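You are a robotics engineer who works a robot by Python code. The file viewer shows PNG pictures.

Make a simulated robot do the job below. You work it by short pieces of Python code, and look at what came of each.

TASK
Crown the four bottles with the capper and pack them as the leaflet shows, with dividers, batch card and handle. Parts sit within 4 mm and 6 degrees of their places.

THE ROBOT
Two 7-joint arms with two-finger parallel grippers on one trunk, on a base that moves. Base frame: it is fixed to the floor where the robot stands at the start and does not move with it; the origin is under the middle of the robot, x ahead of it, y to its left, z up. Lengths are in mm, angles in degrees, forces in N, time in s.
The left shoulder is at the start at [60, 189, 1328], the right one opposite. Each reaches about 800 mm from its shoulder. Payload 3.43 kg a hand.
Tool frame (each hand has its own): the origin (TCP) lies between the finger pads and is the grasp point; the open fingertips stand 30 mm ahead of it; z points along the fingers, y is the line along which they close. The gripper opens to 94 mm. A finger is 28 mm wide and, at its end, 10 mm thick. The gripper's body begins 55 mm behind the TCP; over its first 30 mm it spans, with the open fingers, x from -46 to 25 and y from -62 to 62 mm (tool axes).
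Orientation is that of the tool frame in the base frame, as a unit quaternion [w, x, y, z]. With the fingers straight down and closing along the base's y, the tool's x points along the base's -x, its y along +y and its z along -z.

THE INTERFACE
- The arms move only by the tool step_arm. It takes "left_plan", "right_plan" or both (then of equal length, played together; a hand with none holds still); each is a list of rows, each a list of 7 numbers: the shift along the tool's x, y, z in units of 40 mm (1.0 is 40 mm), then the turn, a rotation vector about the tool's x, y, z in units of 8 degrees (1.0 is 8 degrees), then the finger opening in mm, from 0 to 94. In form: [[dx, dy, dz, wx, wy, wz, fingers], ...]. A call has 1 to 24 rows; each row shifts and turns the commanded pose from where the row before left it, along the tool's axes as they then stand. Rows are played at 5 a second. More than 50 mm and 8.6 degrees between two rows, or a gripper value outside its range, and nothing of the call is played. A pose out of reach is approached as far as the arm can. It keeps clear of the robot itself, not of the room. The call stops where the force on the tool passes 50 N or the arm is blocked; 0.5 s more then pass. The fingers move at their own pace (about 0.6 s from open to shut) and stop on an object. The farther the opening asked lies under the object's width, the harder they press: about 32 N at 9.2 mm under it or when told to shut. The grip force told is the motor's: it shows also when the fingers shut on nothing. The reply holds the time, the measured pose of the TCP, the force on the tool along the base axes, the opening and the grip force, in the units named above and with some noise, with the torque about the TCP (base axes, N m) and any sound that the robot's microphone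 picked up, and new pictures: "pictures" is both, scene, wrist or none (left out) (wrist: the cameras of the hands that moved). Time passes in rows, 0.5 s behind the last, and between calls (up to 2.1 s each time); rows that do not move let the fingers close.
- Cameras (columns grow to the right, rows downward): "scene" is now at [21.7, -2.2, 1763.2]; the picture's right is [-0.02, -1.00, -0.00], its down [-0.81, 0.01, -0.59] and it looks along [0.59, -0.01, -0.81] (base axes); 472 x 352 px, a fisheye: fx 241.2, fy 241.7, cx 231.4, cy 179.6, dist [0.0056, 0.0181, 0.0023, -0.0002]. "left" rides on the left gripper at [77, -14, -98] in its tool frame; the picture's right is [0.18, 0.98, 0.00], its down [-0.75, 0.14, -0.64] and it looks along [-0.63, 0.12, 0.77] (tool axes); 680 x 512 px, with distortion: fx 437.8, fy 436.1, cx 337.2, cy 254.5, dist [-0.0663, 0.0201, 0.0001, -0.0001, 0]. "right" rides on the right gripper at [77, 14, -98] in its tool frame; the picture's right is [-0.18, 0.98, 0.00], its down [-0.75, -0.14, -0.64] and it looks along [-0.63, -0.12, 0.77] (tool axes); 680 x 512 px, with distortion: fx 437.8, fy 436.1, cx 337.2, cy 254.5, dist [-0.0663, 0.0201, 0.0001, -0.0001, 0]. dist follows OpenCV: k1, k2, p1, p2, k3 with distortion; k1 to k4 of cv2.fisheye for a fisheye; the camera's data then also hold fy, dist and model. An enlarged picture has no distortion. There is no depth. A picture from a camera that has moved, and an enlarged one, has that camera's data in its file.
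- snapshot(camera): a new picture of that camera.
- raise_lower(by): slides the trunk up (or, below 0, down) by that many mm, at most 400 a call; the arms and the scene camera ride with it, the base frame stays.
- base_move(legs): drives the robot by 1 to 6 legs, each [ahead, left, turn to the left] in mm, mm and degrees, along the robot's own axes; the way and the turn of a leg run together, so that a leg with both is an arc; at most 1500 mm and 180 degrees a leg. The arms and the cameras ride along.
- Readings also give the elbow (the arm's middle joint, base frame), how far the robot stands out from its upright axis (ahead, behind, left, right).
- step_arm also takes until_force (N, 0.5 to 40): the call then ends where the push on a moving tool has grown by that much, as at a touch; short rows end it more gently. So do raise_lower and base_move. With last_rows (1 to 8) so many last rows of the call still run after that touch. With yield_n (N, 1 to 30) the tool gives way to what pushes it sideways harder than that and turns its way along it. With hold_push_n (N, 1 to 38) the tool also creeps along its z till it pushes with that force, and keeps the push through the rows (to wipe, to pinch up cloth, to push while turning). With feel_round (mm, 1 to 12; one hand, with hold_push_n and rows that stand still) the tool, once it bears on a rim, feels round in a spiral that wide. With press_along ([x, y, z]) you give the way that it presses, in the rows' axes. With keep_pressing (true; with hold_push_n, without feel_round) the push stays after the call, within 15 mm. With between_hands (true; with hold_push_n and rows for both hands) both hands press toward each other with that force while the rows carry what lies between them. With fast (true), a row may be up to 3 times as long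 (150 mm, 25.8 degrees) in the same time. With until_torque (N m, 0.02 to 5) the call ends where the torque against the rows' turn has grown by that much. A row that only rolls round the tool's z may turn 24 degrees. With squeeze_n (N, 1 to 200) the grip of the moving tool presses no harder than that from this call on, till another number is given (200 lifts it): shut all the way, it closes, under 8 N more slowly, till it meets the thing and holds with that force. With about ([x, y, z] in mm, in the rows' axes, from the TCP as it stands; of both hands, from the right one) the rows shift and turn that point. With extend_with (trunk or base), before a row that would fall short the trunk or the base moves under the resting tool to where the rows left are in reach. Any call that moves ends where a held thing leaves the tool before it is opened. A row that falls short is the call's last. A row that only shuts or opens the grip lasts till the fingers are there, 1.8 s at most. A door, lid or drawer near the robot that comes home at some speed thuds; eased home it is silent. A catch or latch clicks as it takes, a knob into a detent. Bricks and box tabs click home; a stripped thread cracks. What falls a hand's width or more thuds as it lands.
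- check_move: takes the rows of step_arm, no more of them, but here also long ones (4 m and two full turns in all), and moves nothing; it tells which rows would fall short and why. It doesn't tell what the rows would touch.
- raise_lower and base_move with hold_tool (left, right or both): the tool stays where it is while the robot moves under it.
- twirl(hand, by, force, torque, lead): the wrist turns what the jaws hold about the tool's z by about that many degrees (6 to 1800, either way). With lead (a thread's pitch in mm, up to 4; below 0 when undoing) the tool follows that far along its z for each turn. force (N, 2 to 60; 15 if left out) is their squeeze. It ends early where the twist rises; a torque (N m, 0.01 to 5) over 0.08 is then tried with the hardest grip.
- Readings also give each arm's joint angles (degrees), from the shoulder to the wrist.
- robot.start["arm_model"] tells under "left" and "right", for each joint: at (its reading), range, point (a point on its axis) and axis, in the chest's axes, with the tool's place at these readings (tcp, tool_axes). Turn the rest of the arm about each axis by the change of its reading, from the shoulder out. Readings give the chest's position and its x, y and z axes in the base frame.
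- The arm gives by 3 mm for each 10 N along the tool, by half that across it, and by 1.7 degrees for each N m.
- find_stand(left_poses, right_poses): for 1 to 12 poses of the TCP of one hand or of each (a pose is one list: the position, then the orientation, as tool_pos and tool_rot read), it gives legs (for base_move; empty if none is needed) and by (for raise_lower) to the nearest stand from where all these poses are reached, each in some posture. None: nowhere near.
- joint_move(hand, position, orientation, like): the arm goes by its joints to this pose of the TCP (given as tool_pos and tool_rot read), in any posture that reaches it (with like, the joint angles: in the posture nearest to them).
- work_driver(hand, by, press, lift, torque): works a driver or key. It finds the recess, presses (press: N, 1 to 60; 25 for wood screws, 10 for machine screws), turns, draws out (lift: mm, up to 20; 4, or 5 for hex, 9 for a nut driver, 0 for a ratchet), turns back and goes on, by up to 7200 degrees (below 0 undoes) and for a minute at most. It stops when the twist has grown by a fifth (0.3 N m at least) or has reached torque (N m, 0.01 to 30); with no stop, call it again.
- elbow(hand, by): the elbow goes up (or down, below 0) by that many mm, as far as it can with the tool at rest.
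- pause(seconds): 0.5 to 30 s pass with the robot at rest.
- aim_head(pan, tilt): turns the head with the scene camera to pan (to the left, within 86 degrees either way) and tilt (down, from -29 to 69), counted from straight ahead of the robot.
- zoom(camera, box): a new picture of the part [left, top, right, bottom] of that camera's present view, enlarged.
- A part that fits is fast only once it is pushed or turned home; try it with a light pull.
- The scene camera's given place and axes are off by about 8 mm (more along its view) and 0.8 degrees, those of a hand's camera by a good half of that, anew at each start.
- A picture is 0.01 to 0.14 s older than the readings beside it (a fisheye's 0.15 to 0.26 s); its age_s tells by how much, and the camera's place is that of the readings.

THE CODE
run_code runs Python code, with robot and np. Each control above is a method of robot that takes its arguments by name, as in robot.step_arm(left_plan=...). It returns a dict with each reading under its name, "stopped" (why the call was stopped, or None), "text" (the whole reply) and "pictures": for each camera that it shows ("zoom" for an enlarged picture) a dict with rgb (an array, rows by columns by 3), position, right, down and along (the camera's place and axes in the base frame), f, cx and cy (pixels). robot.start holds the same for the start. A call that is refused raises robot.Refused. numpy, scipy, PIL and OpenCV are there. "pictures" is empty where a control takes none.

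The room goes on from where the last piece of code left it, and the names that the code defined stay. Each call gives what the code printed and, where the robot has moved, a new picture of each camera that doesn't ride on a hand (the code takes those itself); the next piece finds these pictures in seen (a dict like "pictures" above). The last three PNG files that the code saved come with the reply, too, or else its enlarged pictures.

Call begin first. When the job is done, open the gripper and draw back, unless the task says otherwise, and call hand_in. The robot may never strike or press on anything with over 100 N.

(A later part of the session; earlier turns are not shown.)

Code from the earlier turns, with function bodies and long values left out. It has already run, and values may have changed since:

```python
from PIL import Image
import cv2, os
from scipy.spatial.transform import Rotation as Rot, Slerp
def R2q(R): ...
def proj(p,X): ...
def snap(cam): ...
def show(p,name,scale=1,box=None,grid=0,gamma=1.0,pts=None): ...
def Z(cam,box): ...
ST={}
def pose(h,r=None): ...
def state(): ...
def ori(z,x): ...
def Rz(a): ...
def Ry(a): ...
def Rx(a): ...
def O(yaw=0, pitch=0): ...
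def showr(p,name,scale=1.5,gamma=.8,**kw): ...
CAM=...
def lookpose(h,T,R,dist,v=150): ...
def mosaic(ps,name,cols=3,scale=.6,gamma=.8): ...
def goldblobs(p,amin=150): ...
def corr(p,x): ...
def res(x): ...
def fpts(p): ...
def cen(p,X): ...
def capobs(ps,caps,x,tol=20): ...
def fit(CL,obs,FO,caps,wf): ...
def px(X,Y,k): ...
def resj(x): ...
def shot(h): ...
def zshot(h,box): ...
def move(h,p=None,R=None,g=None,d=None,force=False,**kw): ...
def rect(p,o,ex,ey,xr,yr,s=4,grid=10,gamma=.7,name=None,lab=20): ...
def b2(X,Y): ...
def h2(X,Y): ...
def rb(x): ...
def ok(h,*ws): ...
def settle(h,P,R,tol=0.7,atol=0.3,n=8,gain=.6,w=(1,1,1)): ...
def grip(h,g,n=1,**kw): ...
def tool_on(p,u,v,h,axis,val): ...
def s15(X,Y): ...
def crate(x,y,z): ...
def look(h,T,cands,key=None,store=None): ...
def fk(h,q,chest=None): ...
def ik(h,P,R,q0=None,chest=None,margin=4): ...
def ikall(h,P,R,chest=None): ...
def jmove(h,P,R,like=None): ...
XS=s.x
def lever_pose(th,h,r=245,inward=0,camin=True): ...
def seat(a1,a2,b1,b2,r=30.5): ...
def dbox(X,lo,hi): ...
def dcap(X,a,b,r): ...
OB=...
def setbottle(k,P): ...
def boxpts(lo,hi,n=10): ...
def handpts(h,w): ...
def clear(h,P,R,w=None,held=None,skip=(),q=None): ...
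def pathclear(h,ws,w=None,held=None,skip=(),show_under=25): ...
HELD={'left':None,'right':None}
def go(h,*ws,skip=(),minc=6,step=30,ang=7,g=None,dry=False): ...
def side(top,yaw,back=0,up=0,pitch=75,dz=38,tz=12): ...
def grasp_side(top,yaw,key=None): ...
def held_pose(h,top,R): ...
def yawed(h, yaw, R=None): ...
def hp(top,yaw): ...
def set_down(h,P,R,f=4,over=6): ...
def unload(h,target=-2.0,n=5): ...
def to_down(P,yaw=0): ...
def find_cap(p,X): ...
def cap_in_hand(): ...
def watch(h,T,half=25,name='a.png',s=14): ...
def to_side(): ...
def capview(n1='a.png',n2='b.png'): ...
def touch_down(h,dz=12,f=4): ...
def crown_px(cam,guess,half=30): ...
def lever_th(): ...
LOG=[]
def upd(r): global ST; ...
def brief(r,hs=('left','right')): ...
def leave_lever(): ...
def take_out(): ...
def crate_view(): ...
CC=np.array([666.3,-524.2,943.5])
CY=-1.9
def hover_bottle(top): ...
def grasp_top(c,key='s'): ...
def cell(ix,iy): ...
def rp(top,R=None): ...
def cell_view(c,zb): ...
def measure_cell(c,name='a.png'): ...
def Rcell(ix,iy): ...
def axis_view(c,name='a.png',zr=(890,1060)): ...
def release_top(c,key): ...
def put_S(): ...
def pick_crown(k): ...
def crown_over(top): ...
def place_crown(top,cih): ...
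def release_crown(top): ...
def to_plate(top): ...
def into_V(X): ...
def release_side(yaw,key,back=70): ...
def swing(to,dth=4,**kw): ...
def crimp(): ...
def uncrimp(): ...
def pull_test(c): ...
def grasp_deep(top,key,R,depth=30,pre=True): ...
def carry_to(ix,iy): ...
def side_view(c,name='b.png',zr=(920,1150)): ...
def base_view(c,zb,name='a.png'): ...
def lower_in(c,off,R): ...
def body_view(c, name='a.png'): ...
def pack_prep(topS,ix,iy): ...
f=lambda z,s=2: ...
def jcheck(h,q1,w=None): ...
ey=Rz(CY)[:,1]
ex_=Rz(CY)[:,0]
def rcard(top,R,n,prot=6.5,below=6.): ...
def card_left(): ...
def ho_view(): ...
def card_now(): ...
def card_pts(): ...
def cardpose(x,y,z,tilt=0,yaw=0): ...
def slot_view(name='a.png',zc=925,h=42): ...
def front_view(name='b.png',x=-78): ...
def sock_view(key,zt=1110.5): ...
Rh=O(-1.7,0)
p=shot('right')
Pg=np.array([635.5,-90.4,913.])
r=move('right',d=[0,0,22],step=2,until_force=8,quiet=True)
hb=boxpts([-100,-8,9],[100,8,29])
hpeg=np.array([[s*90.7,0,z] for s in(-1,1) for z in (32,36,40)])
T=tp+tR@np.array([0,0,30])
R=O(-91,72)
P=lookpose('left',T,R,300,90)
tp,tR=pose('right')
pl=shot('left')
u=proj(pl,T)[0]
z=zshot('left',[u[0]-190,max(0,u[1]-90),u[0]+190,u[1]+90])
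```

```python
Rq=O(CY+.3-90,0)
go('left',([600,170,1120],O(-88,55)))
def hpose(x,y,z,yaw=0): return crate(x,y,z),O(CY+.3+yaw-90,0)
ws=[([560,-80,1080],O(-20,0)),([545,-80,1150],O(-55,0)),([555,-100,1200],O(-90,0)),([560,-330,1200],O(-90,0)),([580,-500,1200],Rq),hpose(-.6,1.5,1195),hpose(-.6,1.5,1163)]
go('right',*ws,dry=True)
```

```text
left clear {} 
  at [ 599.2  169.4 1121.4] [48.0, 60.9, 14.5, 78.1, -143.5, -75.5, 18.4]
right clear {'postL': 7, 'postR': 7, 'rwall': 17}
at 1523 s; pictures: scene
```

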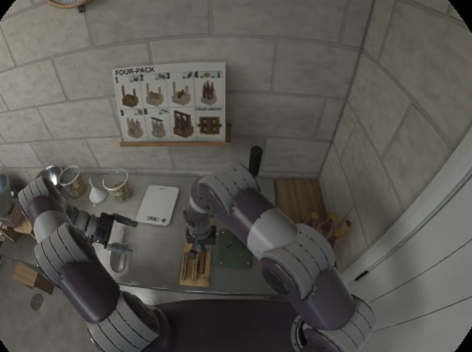

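```python
go('right',*ws,step=18,ang=5); settle('right',*hpose(-.6,1.5,1162),tol=.8,n=5,gain=.5,atol=.2,w=(1,1,.3)); state(); brief(ST,['right'])
B=fk('right',np.array(ST['right_joint angles']))[2]; print(B.round(0))
rp_,rR=pose('right'); Y=rp_+handpts('right',17)@rR.T
for yw,pt,dist in ((-88,60,330),(-60,60,260),(-45,65,260),(-70,65,260)):
    R=O(yw,pt); P=lookpose('left',crate(0,90,1112),R,dist,150); q,e=ik('left',P,R); X=P+handpts('left',94)@R.T
    A=fk('left',q)[2]
    print(yw,P.round(0),(P+R@CAM['left'][0]).round(0),round(e),q.round(0),{k:round(v) for k,v in clear('left',P,R,94,None,(),q).items() if v<40},np.linalg.norm(X[:,None]-Y[None],axis=2).min().round(),np.min(np.linalg.norm(A[2:,None]-B[None,2:],axis=2)).round())
```

```text
right clear {'postL': 7, 'postR': 7, 'rwall': 17} 
  at [ 666.3 -521.7 1161.8] [21.0, 35.6, 16.4, 98.5, 0.4, 29.5, 70.1]
settled right 4 err [-1.25 -1.62  0.6 ] [ 0.16 -0.   -0.02]
t=1539 stop= | right p=[ 664.5 -524.3 1162.6] F=[-0.09 -0.06 -0.64] T=[ 0.03 -0.01 -0.01] w=16.8 g=32.2
[[ 287. -377. 1287.]
 [ 287. -377. 1387.]
 [ 373. -411. 1516.]
 [ 510. -464. 1586.]
 [ 577. -490. 1528.]
 [ 662. -524. 1368.]
 [ 662. -523. 1298.]]
-88 [ 648. -230. 1153.] [ 630. -107. 1135.] 0 [ -8.  45.  27.  97. -86. -59.  12.] {'column': 16, 'head': -19, 'ram': -4, 'bell': 3, 'lever': 12} 191.0 396.0
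-60 [ 595. -321. 1148.] [ 521. -221. 1130.] 0 [-37.  42.  30. 114. -21. -65.  -2.] {'head': 30, 'bell': 31} 143.0 279.0
-45 [ 566. -342. 1136.] [ 471. -266. 1108.] 0 [-55.  48.  29. 115.   9. -77.   2.] {} 132.0 197.0
-70 [ 615. -308. 1136.] [ 560. -198. 1108.] 0 [-27.  46.  32. 105. -42. -67.  -3.] {'head': 1, 'ram': 17, 'bell': 2, 'lever': 20} 152.0 329.0
at 1539 s; pictures: scene
```

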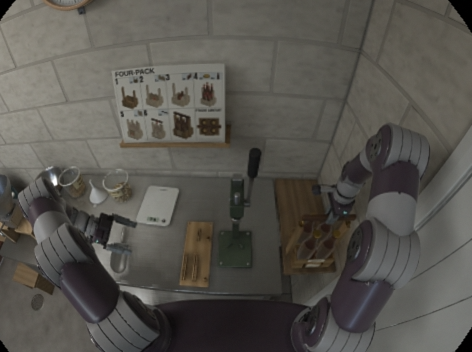

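```python
R=O(-88,62); P=np.array([600,20,1113.])-R@CAM['left'][0]; print(P)
go('left',(P,R))
def peg_view(name='a.png'):
    state(); rows=[]
    for cam in ('left','scene'):
        p=shot('left') if cam=='left' else corr(snap('scene'),XS); row=[]
        for s in (91.,-91.):
            T=crate(0,s+1,1113); u=proj(p,T)[0]
            z=zshot('left',[u[0]-40,u[1]-30,u[0]+40,u[1]+30]) if cam=='left' else corr(Z('scene',[u[0]-16,u[1]-16,u[0]+16,u[1]+16]),XS)
            f=T-z['position']; f[2]=0; f/=np.linalg.norm(f)
            row.append(rect(z,T,[f[1],-f[0],0],[0,0,1],(-20,20),(-16,24),12,grid=2,lab=4,gamma=.6)); print(cam,s,'right dir in crate',(Rz(CY).T@[f[1],-f[0],0]).round(2))
        rows.append(np.hstack(row))
    Image.fromarray(np.vstack(rows)).save(name); tp,tR=pose('right'); print('tcp crate',(Rz(CY).T@(tp-[CC[0],CC[1],0])).round(1),np.degrees(Rot.from_matrix(tR@Rq.T).as_rotvec()).round(2))
peg_view()
```

```text
[ 618.27 -102.11 1134.98]
left clear {} 
  at [ 616.9 -102.3 1134.6] [14.2, 46.5, 29.6, 100.1, -104.1, -62.6, 4.4]
left 91.0 right dir in crate [-0.98 -0.2   0.  ]
left -91.0 right dir in crate [-0.99 -0.14  0.  ]
scene 91.0 right dir in crate [-0.47 -0.88  0.  ]
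scene -91.0 right dir in crate [-0.7  -0.72  0.  ]
tcp crate [  -0.8   -0.5 1162.5] [ 0.16 -0.   -0.02]
at 1543 s; pictures: scene, a.png
```

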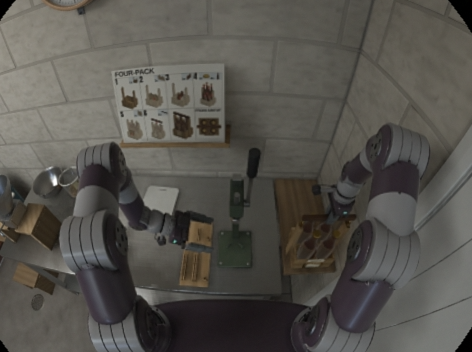

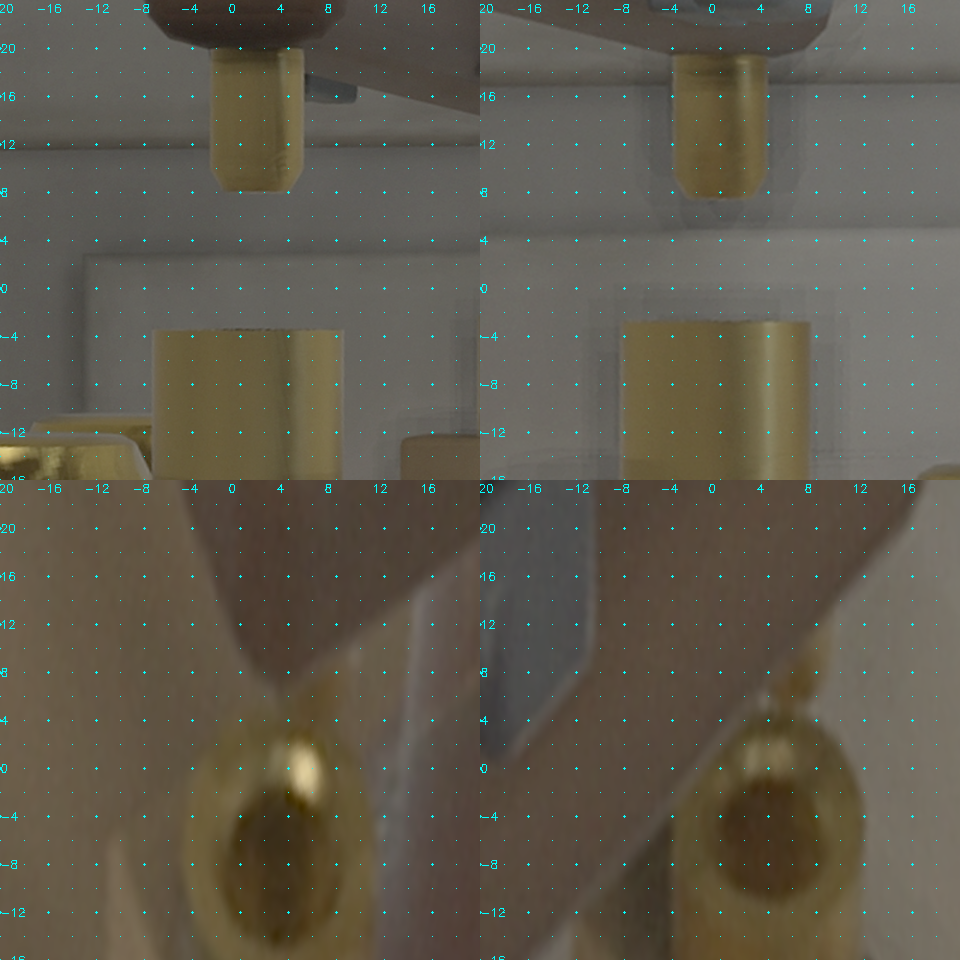

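```python
Rq2=Rot.from_rotvec(np.radians([-.2,0,0])).as_matrix()@Rq
r=move('right',crate(-.4,.9,1154),Rq2,step=2,until_force=3,quiet=True)
settle('right',crate(-.4,.9,1153.5),Rq2,tol=.7,n=4,gain=.5,atol=.2,w=(1,1,.3))
r=move('right',crate(-.4,.9,1138),Rq2,step=1.2,until_force=4,quiet=True); peg_view(); brief(ST,['right'])
```

```text
settled right 3 err [0.87 0.09 0.2 ] [-0.04 -0.08 -0.02]
t=1549 stop=stopped in row 13 (right hand): the force on the tool changed by as mu | right p=[ 664.6 -522.6 1142. ] F=[ 0.8  1.9 -0.2] T=[ 0.05 -0.03  0.01] w=16.8 g=31.4
left 91.0 right dir in crate [-0.98 -0.19  0.  ]
left -91.0 right dir in crate [-0.99 -0.14  0.  ]
scene 91.0 right dir in crate [-0.47 -0.88  0.  ]
scene -91.0 right dir in crate [-0.7  -0.72  0.  ]
tcp crate [  -1.9    1.5 1142. ] [ 0.08 -0.08 -0.18]
t=1550 stop= | right p=[ 664.5 -522.6 1142. ] F=[ 1.49  2.95 -0.35] T=[ 0.09 -0.04  0.04] w=16.8 g=31.9
at 1549 s; pictures: scene, a.png
```

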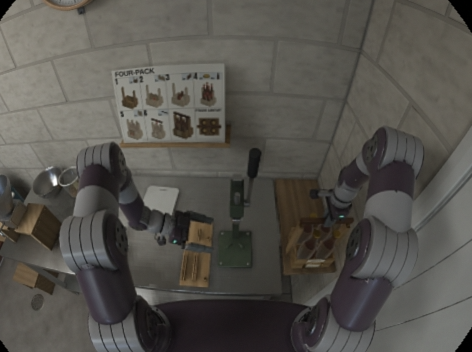

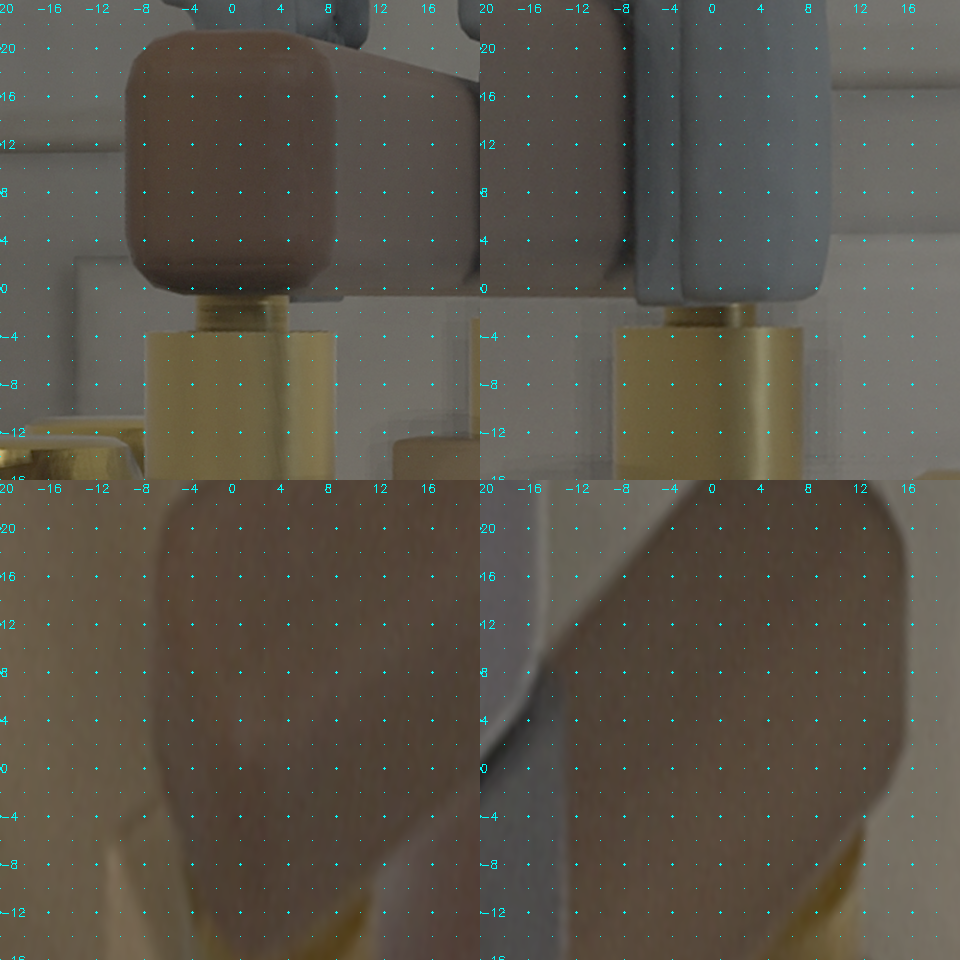

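```python
n=len(LOG); tp,tR=pose('right')
r=move('right',tp+[.6,.8,-8],tR,step=.8,until_force=14,quiet=True); peg_view(); brief(ST,['right']); print(LOG[n:])
```

```text
>> heard: snap
t=1553 stop=stopped in row 11 (right hand): the force on the tool changed by as mu | right p=[ 664.5 -521.3 1140. ] F=[-1.4  2.1  1.4] T=[-0.03 -0.07  0.  ] w=16.8 g=31.9
left 91.0 right dir in crate [-0.98 -0.2   0.  ]
left -91.0 right dir in crate [-0.99 -0.14  0.  ]
scene 91.0 right dir in crate [-0.47 -0.88  0.  ]
scene -91.0 right dir in crate [-0.7  -0.72  0.  ]
tcp crate [  -1.9    2.8 1140. ] [-0.08  0.08 -0.18]
t=1553 stop= | right p=[ 664.5 -521.3 1140. ] F=[-1.05  2.58  2.17] T=[-0.02 -0.08 -0.02] w=16.8 g=32.2
[(1552.6, 'heard: snap')]
at 1553 s; pictures: scene, a.png
```

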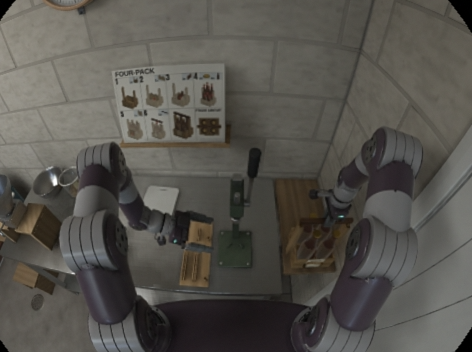

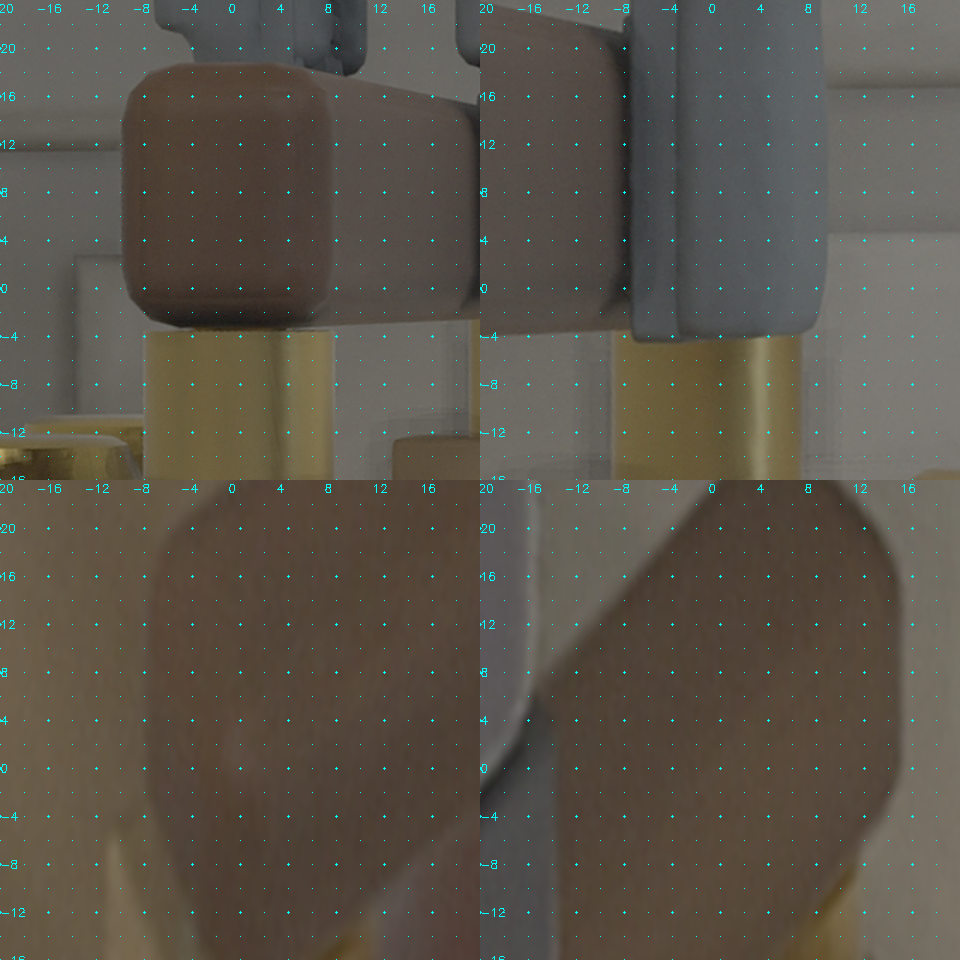

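```python
n=len(LOG); tp,tR=pose('right')
r=move('right',tp+[.5,-1.2,-9],tR,step=.8,until_force=22,quiet=True); state(); brief(ST,['right']); print(LOG[n:])
tp,tR=pose('right')
r=move('right',tp+[0,0,7],tR,step=.7,until_force=10,quiet=True); print(r['stopped']); peg_view(); brief(ST,['right']); print(LOG[n:])
```

```text
t=1556 stop= | right p=[ 664.5 -521.3 1139.9] F=[-2.25  3.18 22.92] T=[0.09 0.09 0.02] w=16.8 g=31.8
[]
None
left 91.0 right dir in crate [-0.98 -0.2   0.  ]
left -91.0 right dir in crate [-0.99 -0.14  0.  ]
scene 91.0 right dir in crate [-0.47 -0.88  0.  ]
scene -91.0 right dir in crate [-0.7  -0.72  0.  ]
tcp crate [  -1.8    2.7 1139.9] [-0.24  0.08 -0.18]
t=1559 stop= | right p=[ 664.6 -521.4 1139.9] F=[-1.72  4.53  8.18] T=[ 0.07 -0.11 -0.04] w=16.8 g=32.1
[]
at 1559 s; pictures: scene, a.png
```

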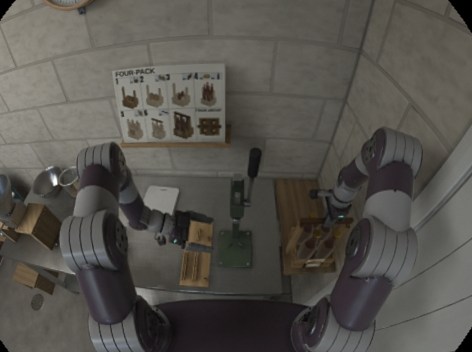

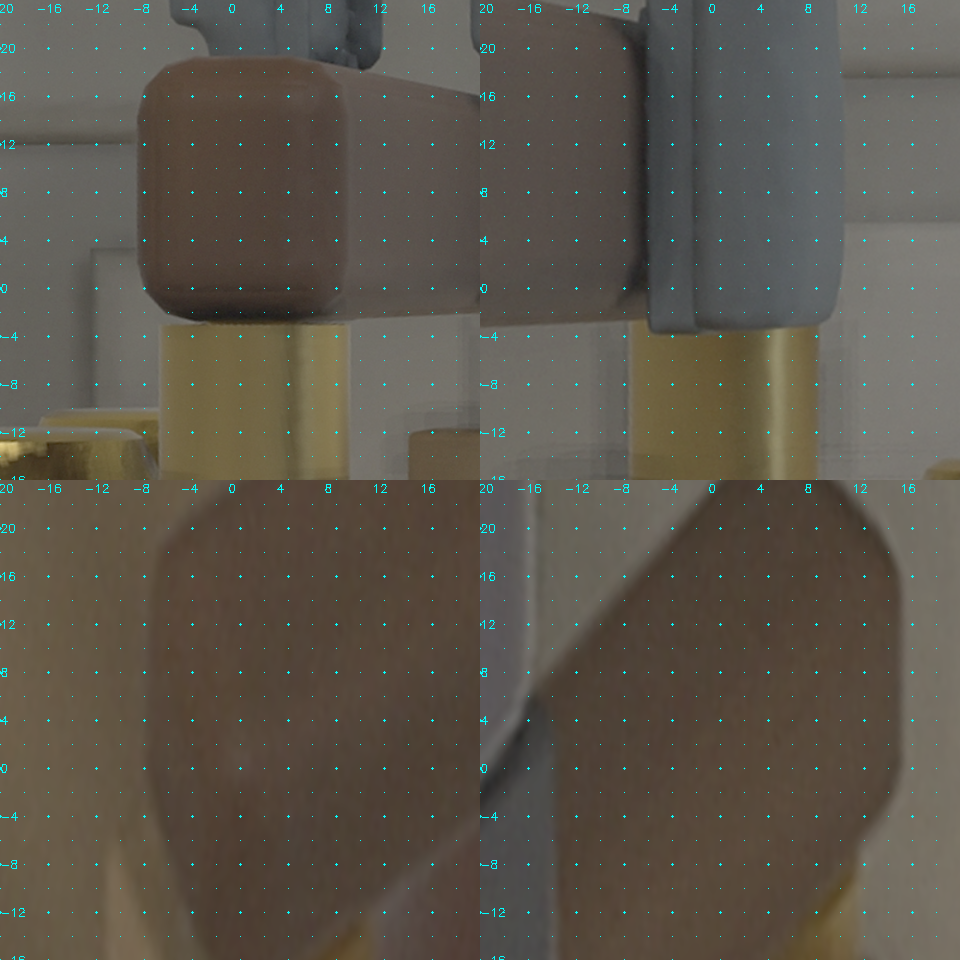

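```python
for i in range(8):
    tp,tR=pose('right'); F=np.array(ST['right_mean force'])
    if F[2]<-8 or tp[2]>1143: break
    d=np.array([F[0]*.12,F[1]*.12,1.6]); dt=tR.T@d
    upd(robot.step_arm(right_plan=[[*(dt/40),0,0,0,0],[0,0,0,0,0,0,0]])); state(); print(pose('right')[0],ST['right_mean force'])
peg_view()
```

```text
[ 664.6 -521.4 1139.9] [0.61, 5.18, 3.41]
[ 664.6 -521.4 1139.9] [1.31, 3.85, -1.05]
[ 664.6 -521.4 1139.9] [-1.14, 1.54, -6.02]
[ 664.6 -521.4 1139.9] [0.87, 2.5, -9.71]
left 91.0 right dir in crate [-0.98 -0.2   0.  ]
left -91.0 right dir in crate [-0.99 -0.14  0.  ]
scene 91.0 right dir in crate [-0.47 -0.88  0.  ]
scene -91.0 right dir in crate [-0.7  -0.72  0.  ]
tcp crate [  -1.8    2.7 1139.9] [-0.16  0.16 -0.18]
at 1563 s; pictures: scene, a.png
```

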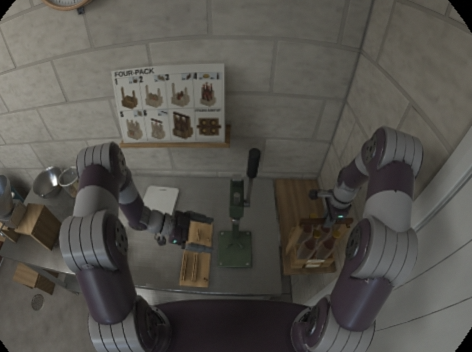

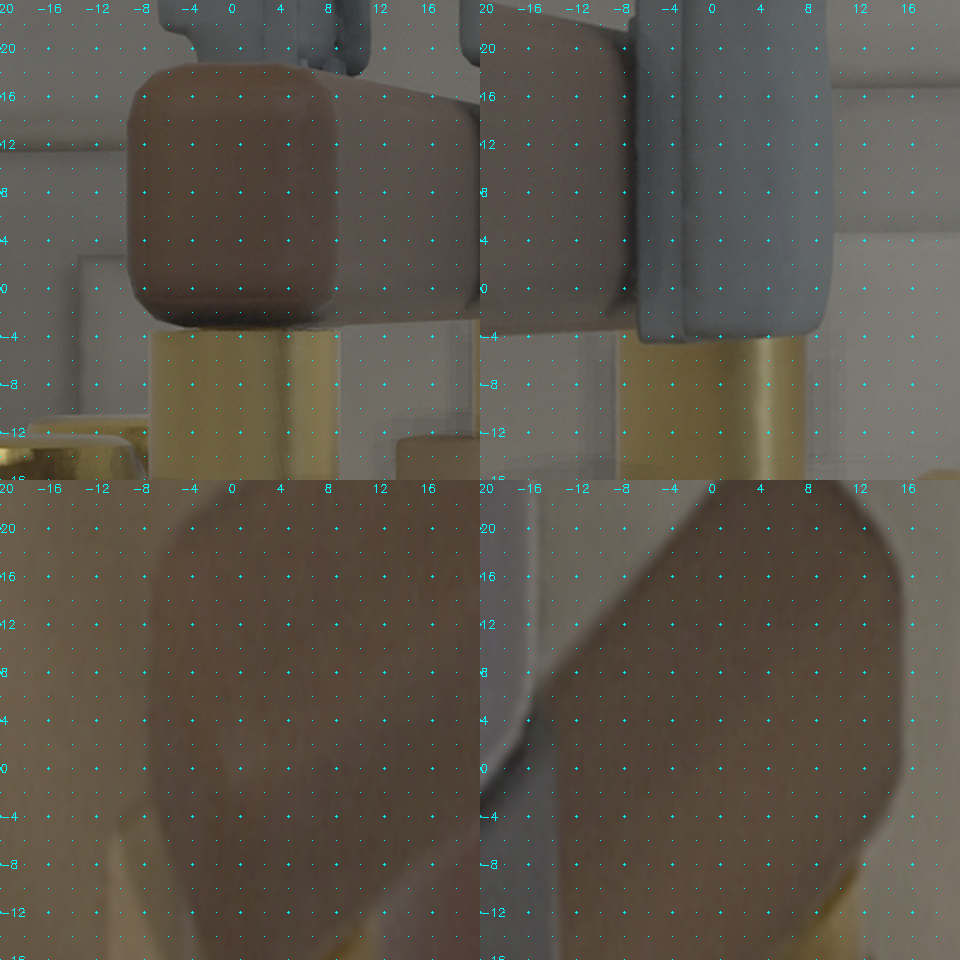

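```python
for i in range(5):
    tp,tR=pose('right'); F=np.array(ST['right_mean force'])
    if np.linalg.norm(F)<2.2: break
    d=np.clip(F*np.array([.15,.2,.3]),-1.6,1.6); dt=tR.T@d
    upd(robot.step_arm(right_plan=[[*(dt/40),0,0,0,0],[0,0,0,0,0,0,0]])); state(); print(pose('right')[0],ST['right_mean force'])
grip('right',30,4); HELD['right']=None
r=move('right',d=[0,0,65],step=8,until_force=5,quiet=True); assert not r['stopped']
OB['bar']=('b',[652,-627,1108],[680,-420,1134])
peg_view()
```

```text
[ 664.6 -521.4 1139.9] [-1.52, 2.38, -6.54]
[ 664.5 -521.3 1139.9] [3.2, -3.08, -0.26]
[ 664.6 -521.3 1139.9] [1.24, -1.19, -0.6]
left 91.0 right dir in crate [-0.98 -0.2   0.  ]
left -91.0 right dir in crate [-0.99 -0.14  0.  ]
scene 91.0 right dir in crate [-0.47 -0.88  0.  ]
scene -91.0 right dir in crate [-0.7  -0.72  0.  ]
tcp crate [  -0.7    3.1 1203.8] [-0.24  0.08 -0.18]
at 1572 s; pictures: scene, a.png
```

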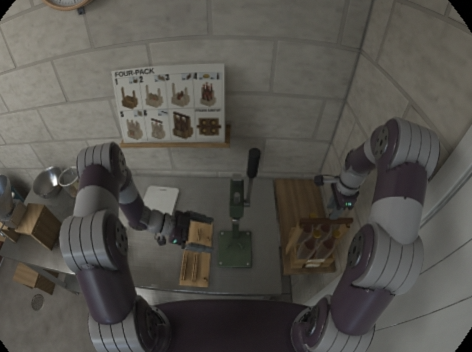

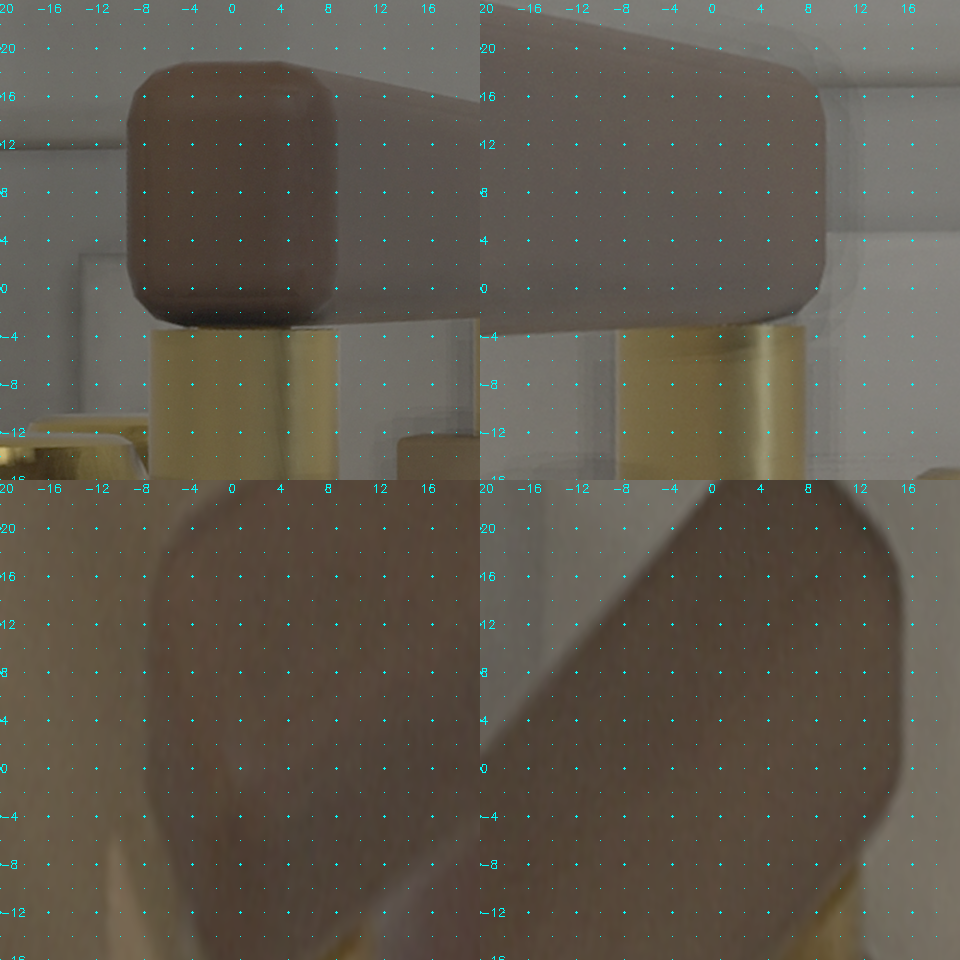

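```python
go('right',(crate(-10,0,1215),O(-45,0)),(crate(-20,0,1215),O(CY,0)),g=94); state()
out=[]
for xx,w in ((-45,94),(15,94)):
    go('right',(crate(xx,0,1215),O(CY,0)),g=w); state(); p=zshot('right',[110,0,570,330])
    im=rect(p,crate(0,1.2,1099.5),-ey,ex_,(-110,110),(-70,70),5,grid=5,lab=10,gamma=.65)
    for ix in(-1,1):
        for iy in(-1,1): cv2.circle(im,(int((110-38.35*iy)*5),int((70-34.85*ix)*5)),int(13.7*5),(255,0,255),1)
    out.append(im)
Image.fromarray(np.vstack(out)).save('a.png')
```

```text
right clear {} 
  at [ 647.4 -523.3 1215.3] [21.8, 25.9, 16.4, 103.1, 0.0, 34.2, -20.4]
right clear {} 
  at [ 620.  -521.3 1214.1] [23.0, 22.4, 18.1, 107.9, -0.4, 31.8, -21.1]
right clear {} 
  at [ 680.6 -523.4 1214.5] [20.1, 31.3, 14.3, 95.4, -0.1, 39.0, -18.2]
at 1579 s; pictures: scene, a.png
```

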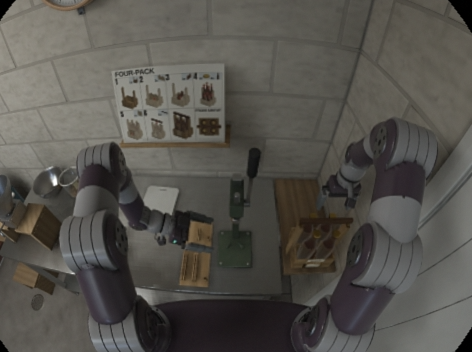

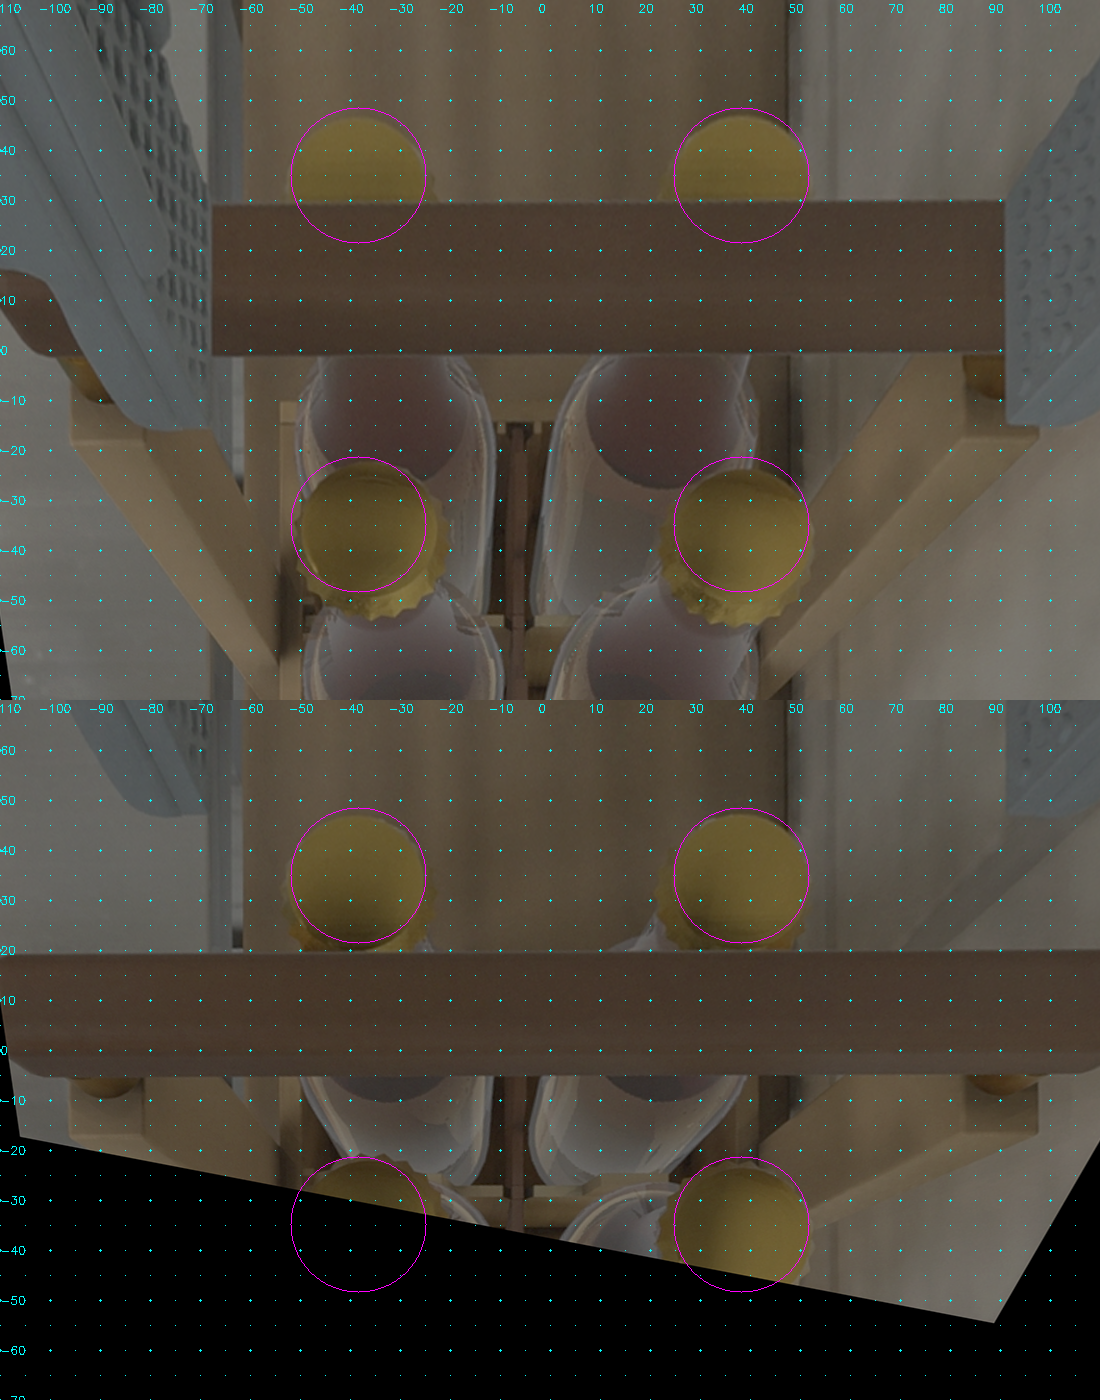

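```python
go('right',([600,-470,1230],O(0,0)),([545,-420,1230],O(0,0)))
go('left',([580,20,1170],O(-88,55)),([560,110,1220],O(-70,45)),g=94)
r=upd(robot.base_move(legs=[[-120,0,0]])); print(r['stopped']); state(); brief(ST); print(ST['stops so far'],LOG)
p=corr(snap('scene'),XS); u=proj(p,[660,-524,990])[0]
z=Z('scene',[u[0]-38,u[1]-38,u[0]+38,u[1]+38]); show(z,'a.png',2,gamma=.65)
z=Z('scene',[10,40,300,290]); show(z,'b.png',2,gamma=.75)
```

```text
right clear {} 
  at [ 546.7 -421.5 1228.3] [9.4, 5.2, 23.3, 127.8, 0.1, 23.7, -9.7]
left clear {} 
  at [ 561.8  110.7 1220. ] [48.1, 26.1, 22.0, 112.8, -130.9, -56.0, 20.3]
None
t=1588 stop= | left p=[ 441.   109.3 1220. ] F=[ 0.19  0.08 -0.07] T=[ 0.01 -0.02 -0.03] w=94.2 g=0.1 | right p=[ 424.3 -421.1 1227.5] F=[ 0.45 -0.05 -0.07] T=[0.01 0.   0.01] w=94.0 g=0.0
4, the hardest at 67 N [(502.8, 'heard: snap'), (502.8, 'stops so far: 1, the hardest at 65 N'), (503.4, 'stops so far: 1, the hardest at 65 N'), (504.9, 'stops so far: 1, the hardest at 65 N'), (505.4, 'stops so far: 1, the hardest at 65 N'), (509.7, 'stops so far: 1, the hardest at 65 N'), (510.2, 'stops so far: 1, the hardest at 65 N'), (511.2, 'stops so far: 1, the hardest at 65 N'), (511.7, 'stops so far: 1, the hardest at 65 N'), (750.7, "left hand out of reach, approached as far as the arm can: row 11 (row 11: the arm would meet the robot's body; short by 6.0 mm and 1.0 degrees)"), (760.3, 'heard: snap'), (896.8, 'right hand out of reach, approached as far as the arm can: row 1'), (1006.1, 'heard: snap'), (1143.1, 'right hand out of reach, approached as far as the arm can: row 1'), (1255.0, 'heard: snap'), (1552.6, 'heard: snap')]
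at 1588 s; pictures: scene, a.png, b.png
```

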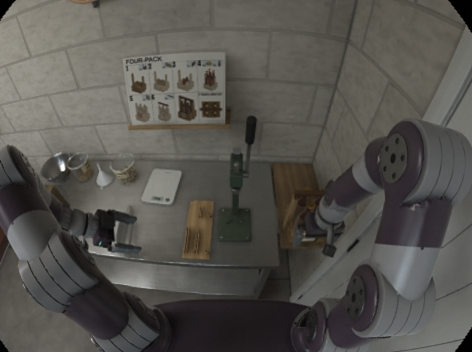

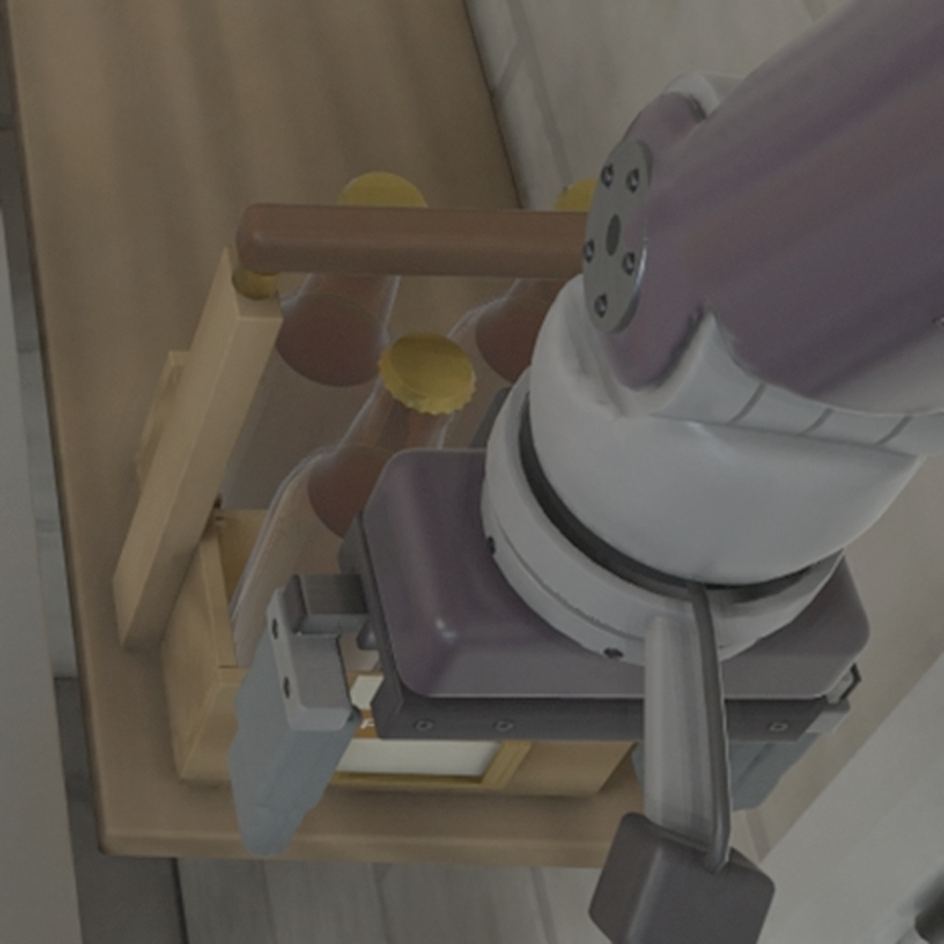

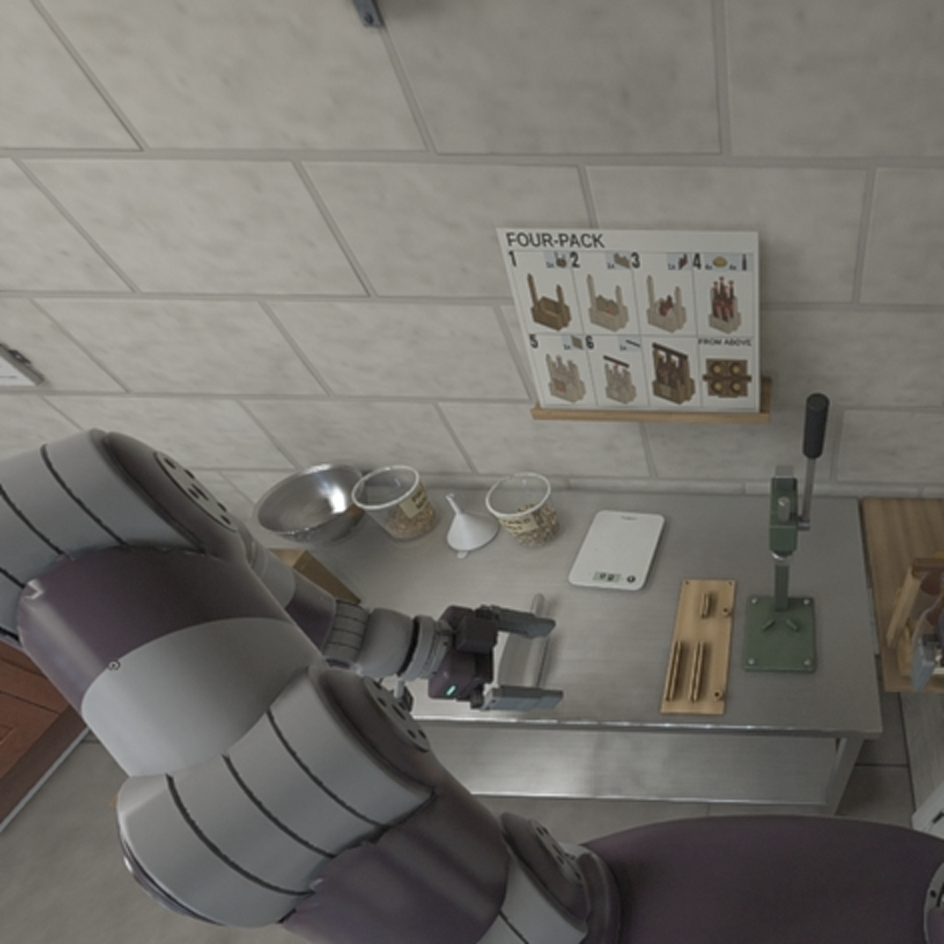

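```python
go('right',([440,-480,1130],O(0,0)),g=94); state()
p=shot('right'); u=proj(p,crate(-50,0,990))[0]; print(u)
im=(255*(p['rgb']/255.)**.65).astype(np.uint8)[::-1,::-1]; Image.fromarray(cv2.resize(im,None,fx=1.6,fy=1.6,interpolation=cv2.INTER_CUBIC)).save('a.png')
go('right',([420,-330,1230],O(0,0))); state()
p=corr(snap('scene'),XS); u=proj(p,[660,-524,990])[0]
z=Z('scene',[u[0]-38,u[1]-38,u[0]+38,u[1]+38]); show(z,'b.png',2,gamma=.65); brief(ST)
```

```text
right clear {} 
  at [ 442.4 -480.4 1129.9] [20.0, 23.4, 31.1, 115.8, -0.1, 9.8, -20.2]
[326.28 313.43]
right clear {} 
  at [ 418.4 -331.2 1229.4] [-10.3, 3.8, 24.1, 128.8, 0.3, 23.2, 9.9]
t=1593 stop= | left p=[ 441.6  111.5 1220. ] F=[ 0.23 -0.16  0.03] T=[ 0.   -0.01  0.01] w=94.2 g=0.1 | right p=[ 418.4 -331.1 1229.2] F=[ 0.36 -0.28  0.56] T=[ 0.01 -0.03  0.  ] w=94.0 g=0.0
at 1593 s; pictures: scene, a.png, b.png
```

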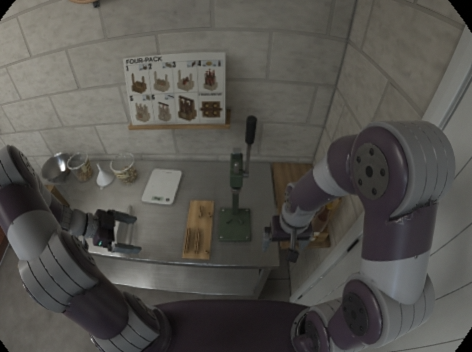

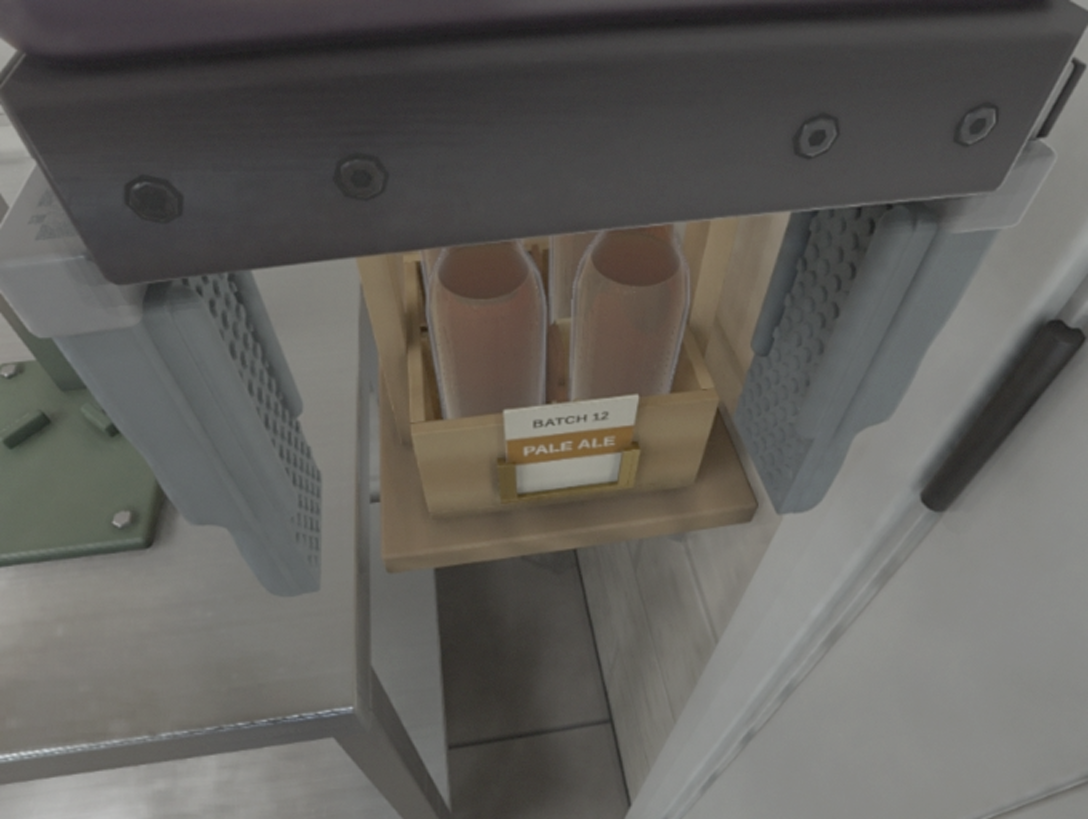

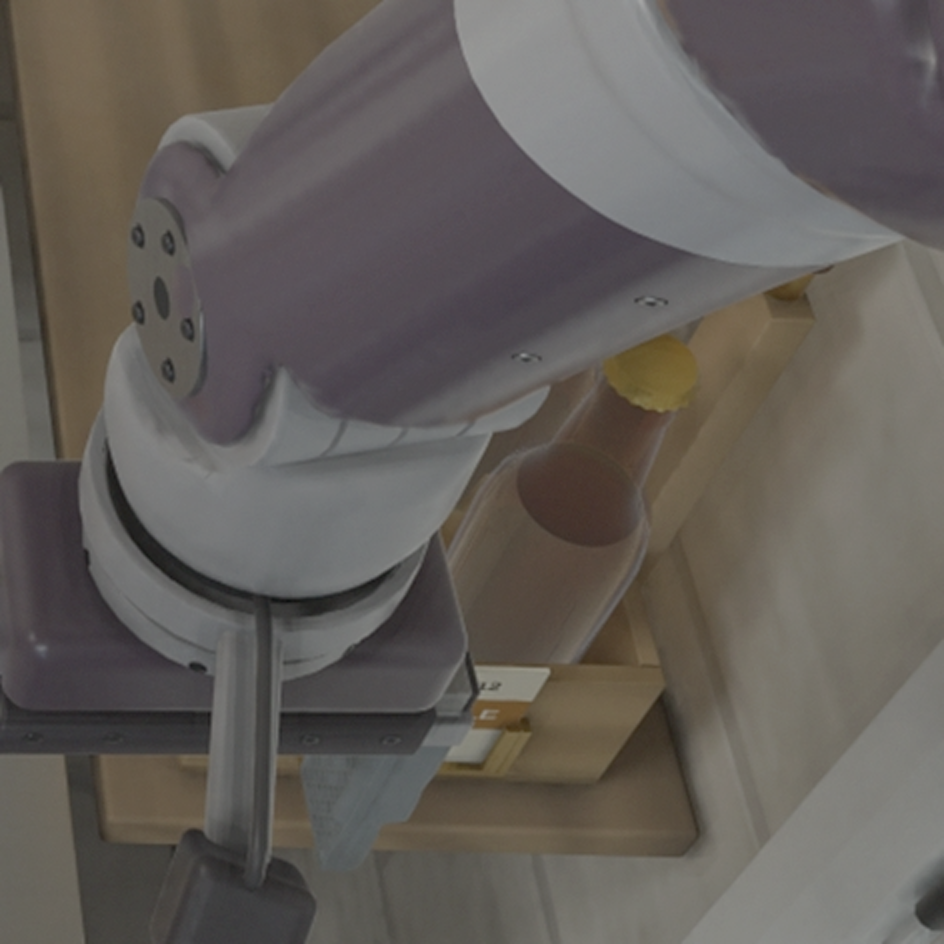

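Request:
hand_in()

```text
Handed in.
```

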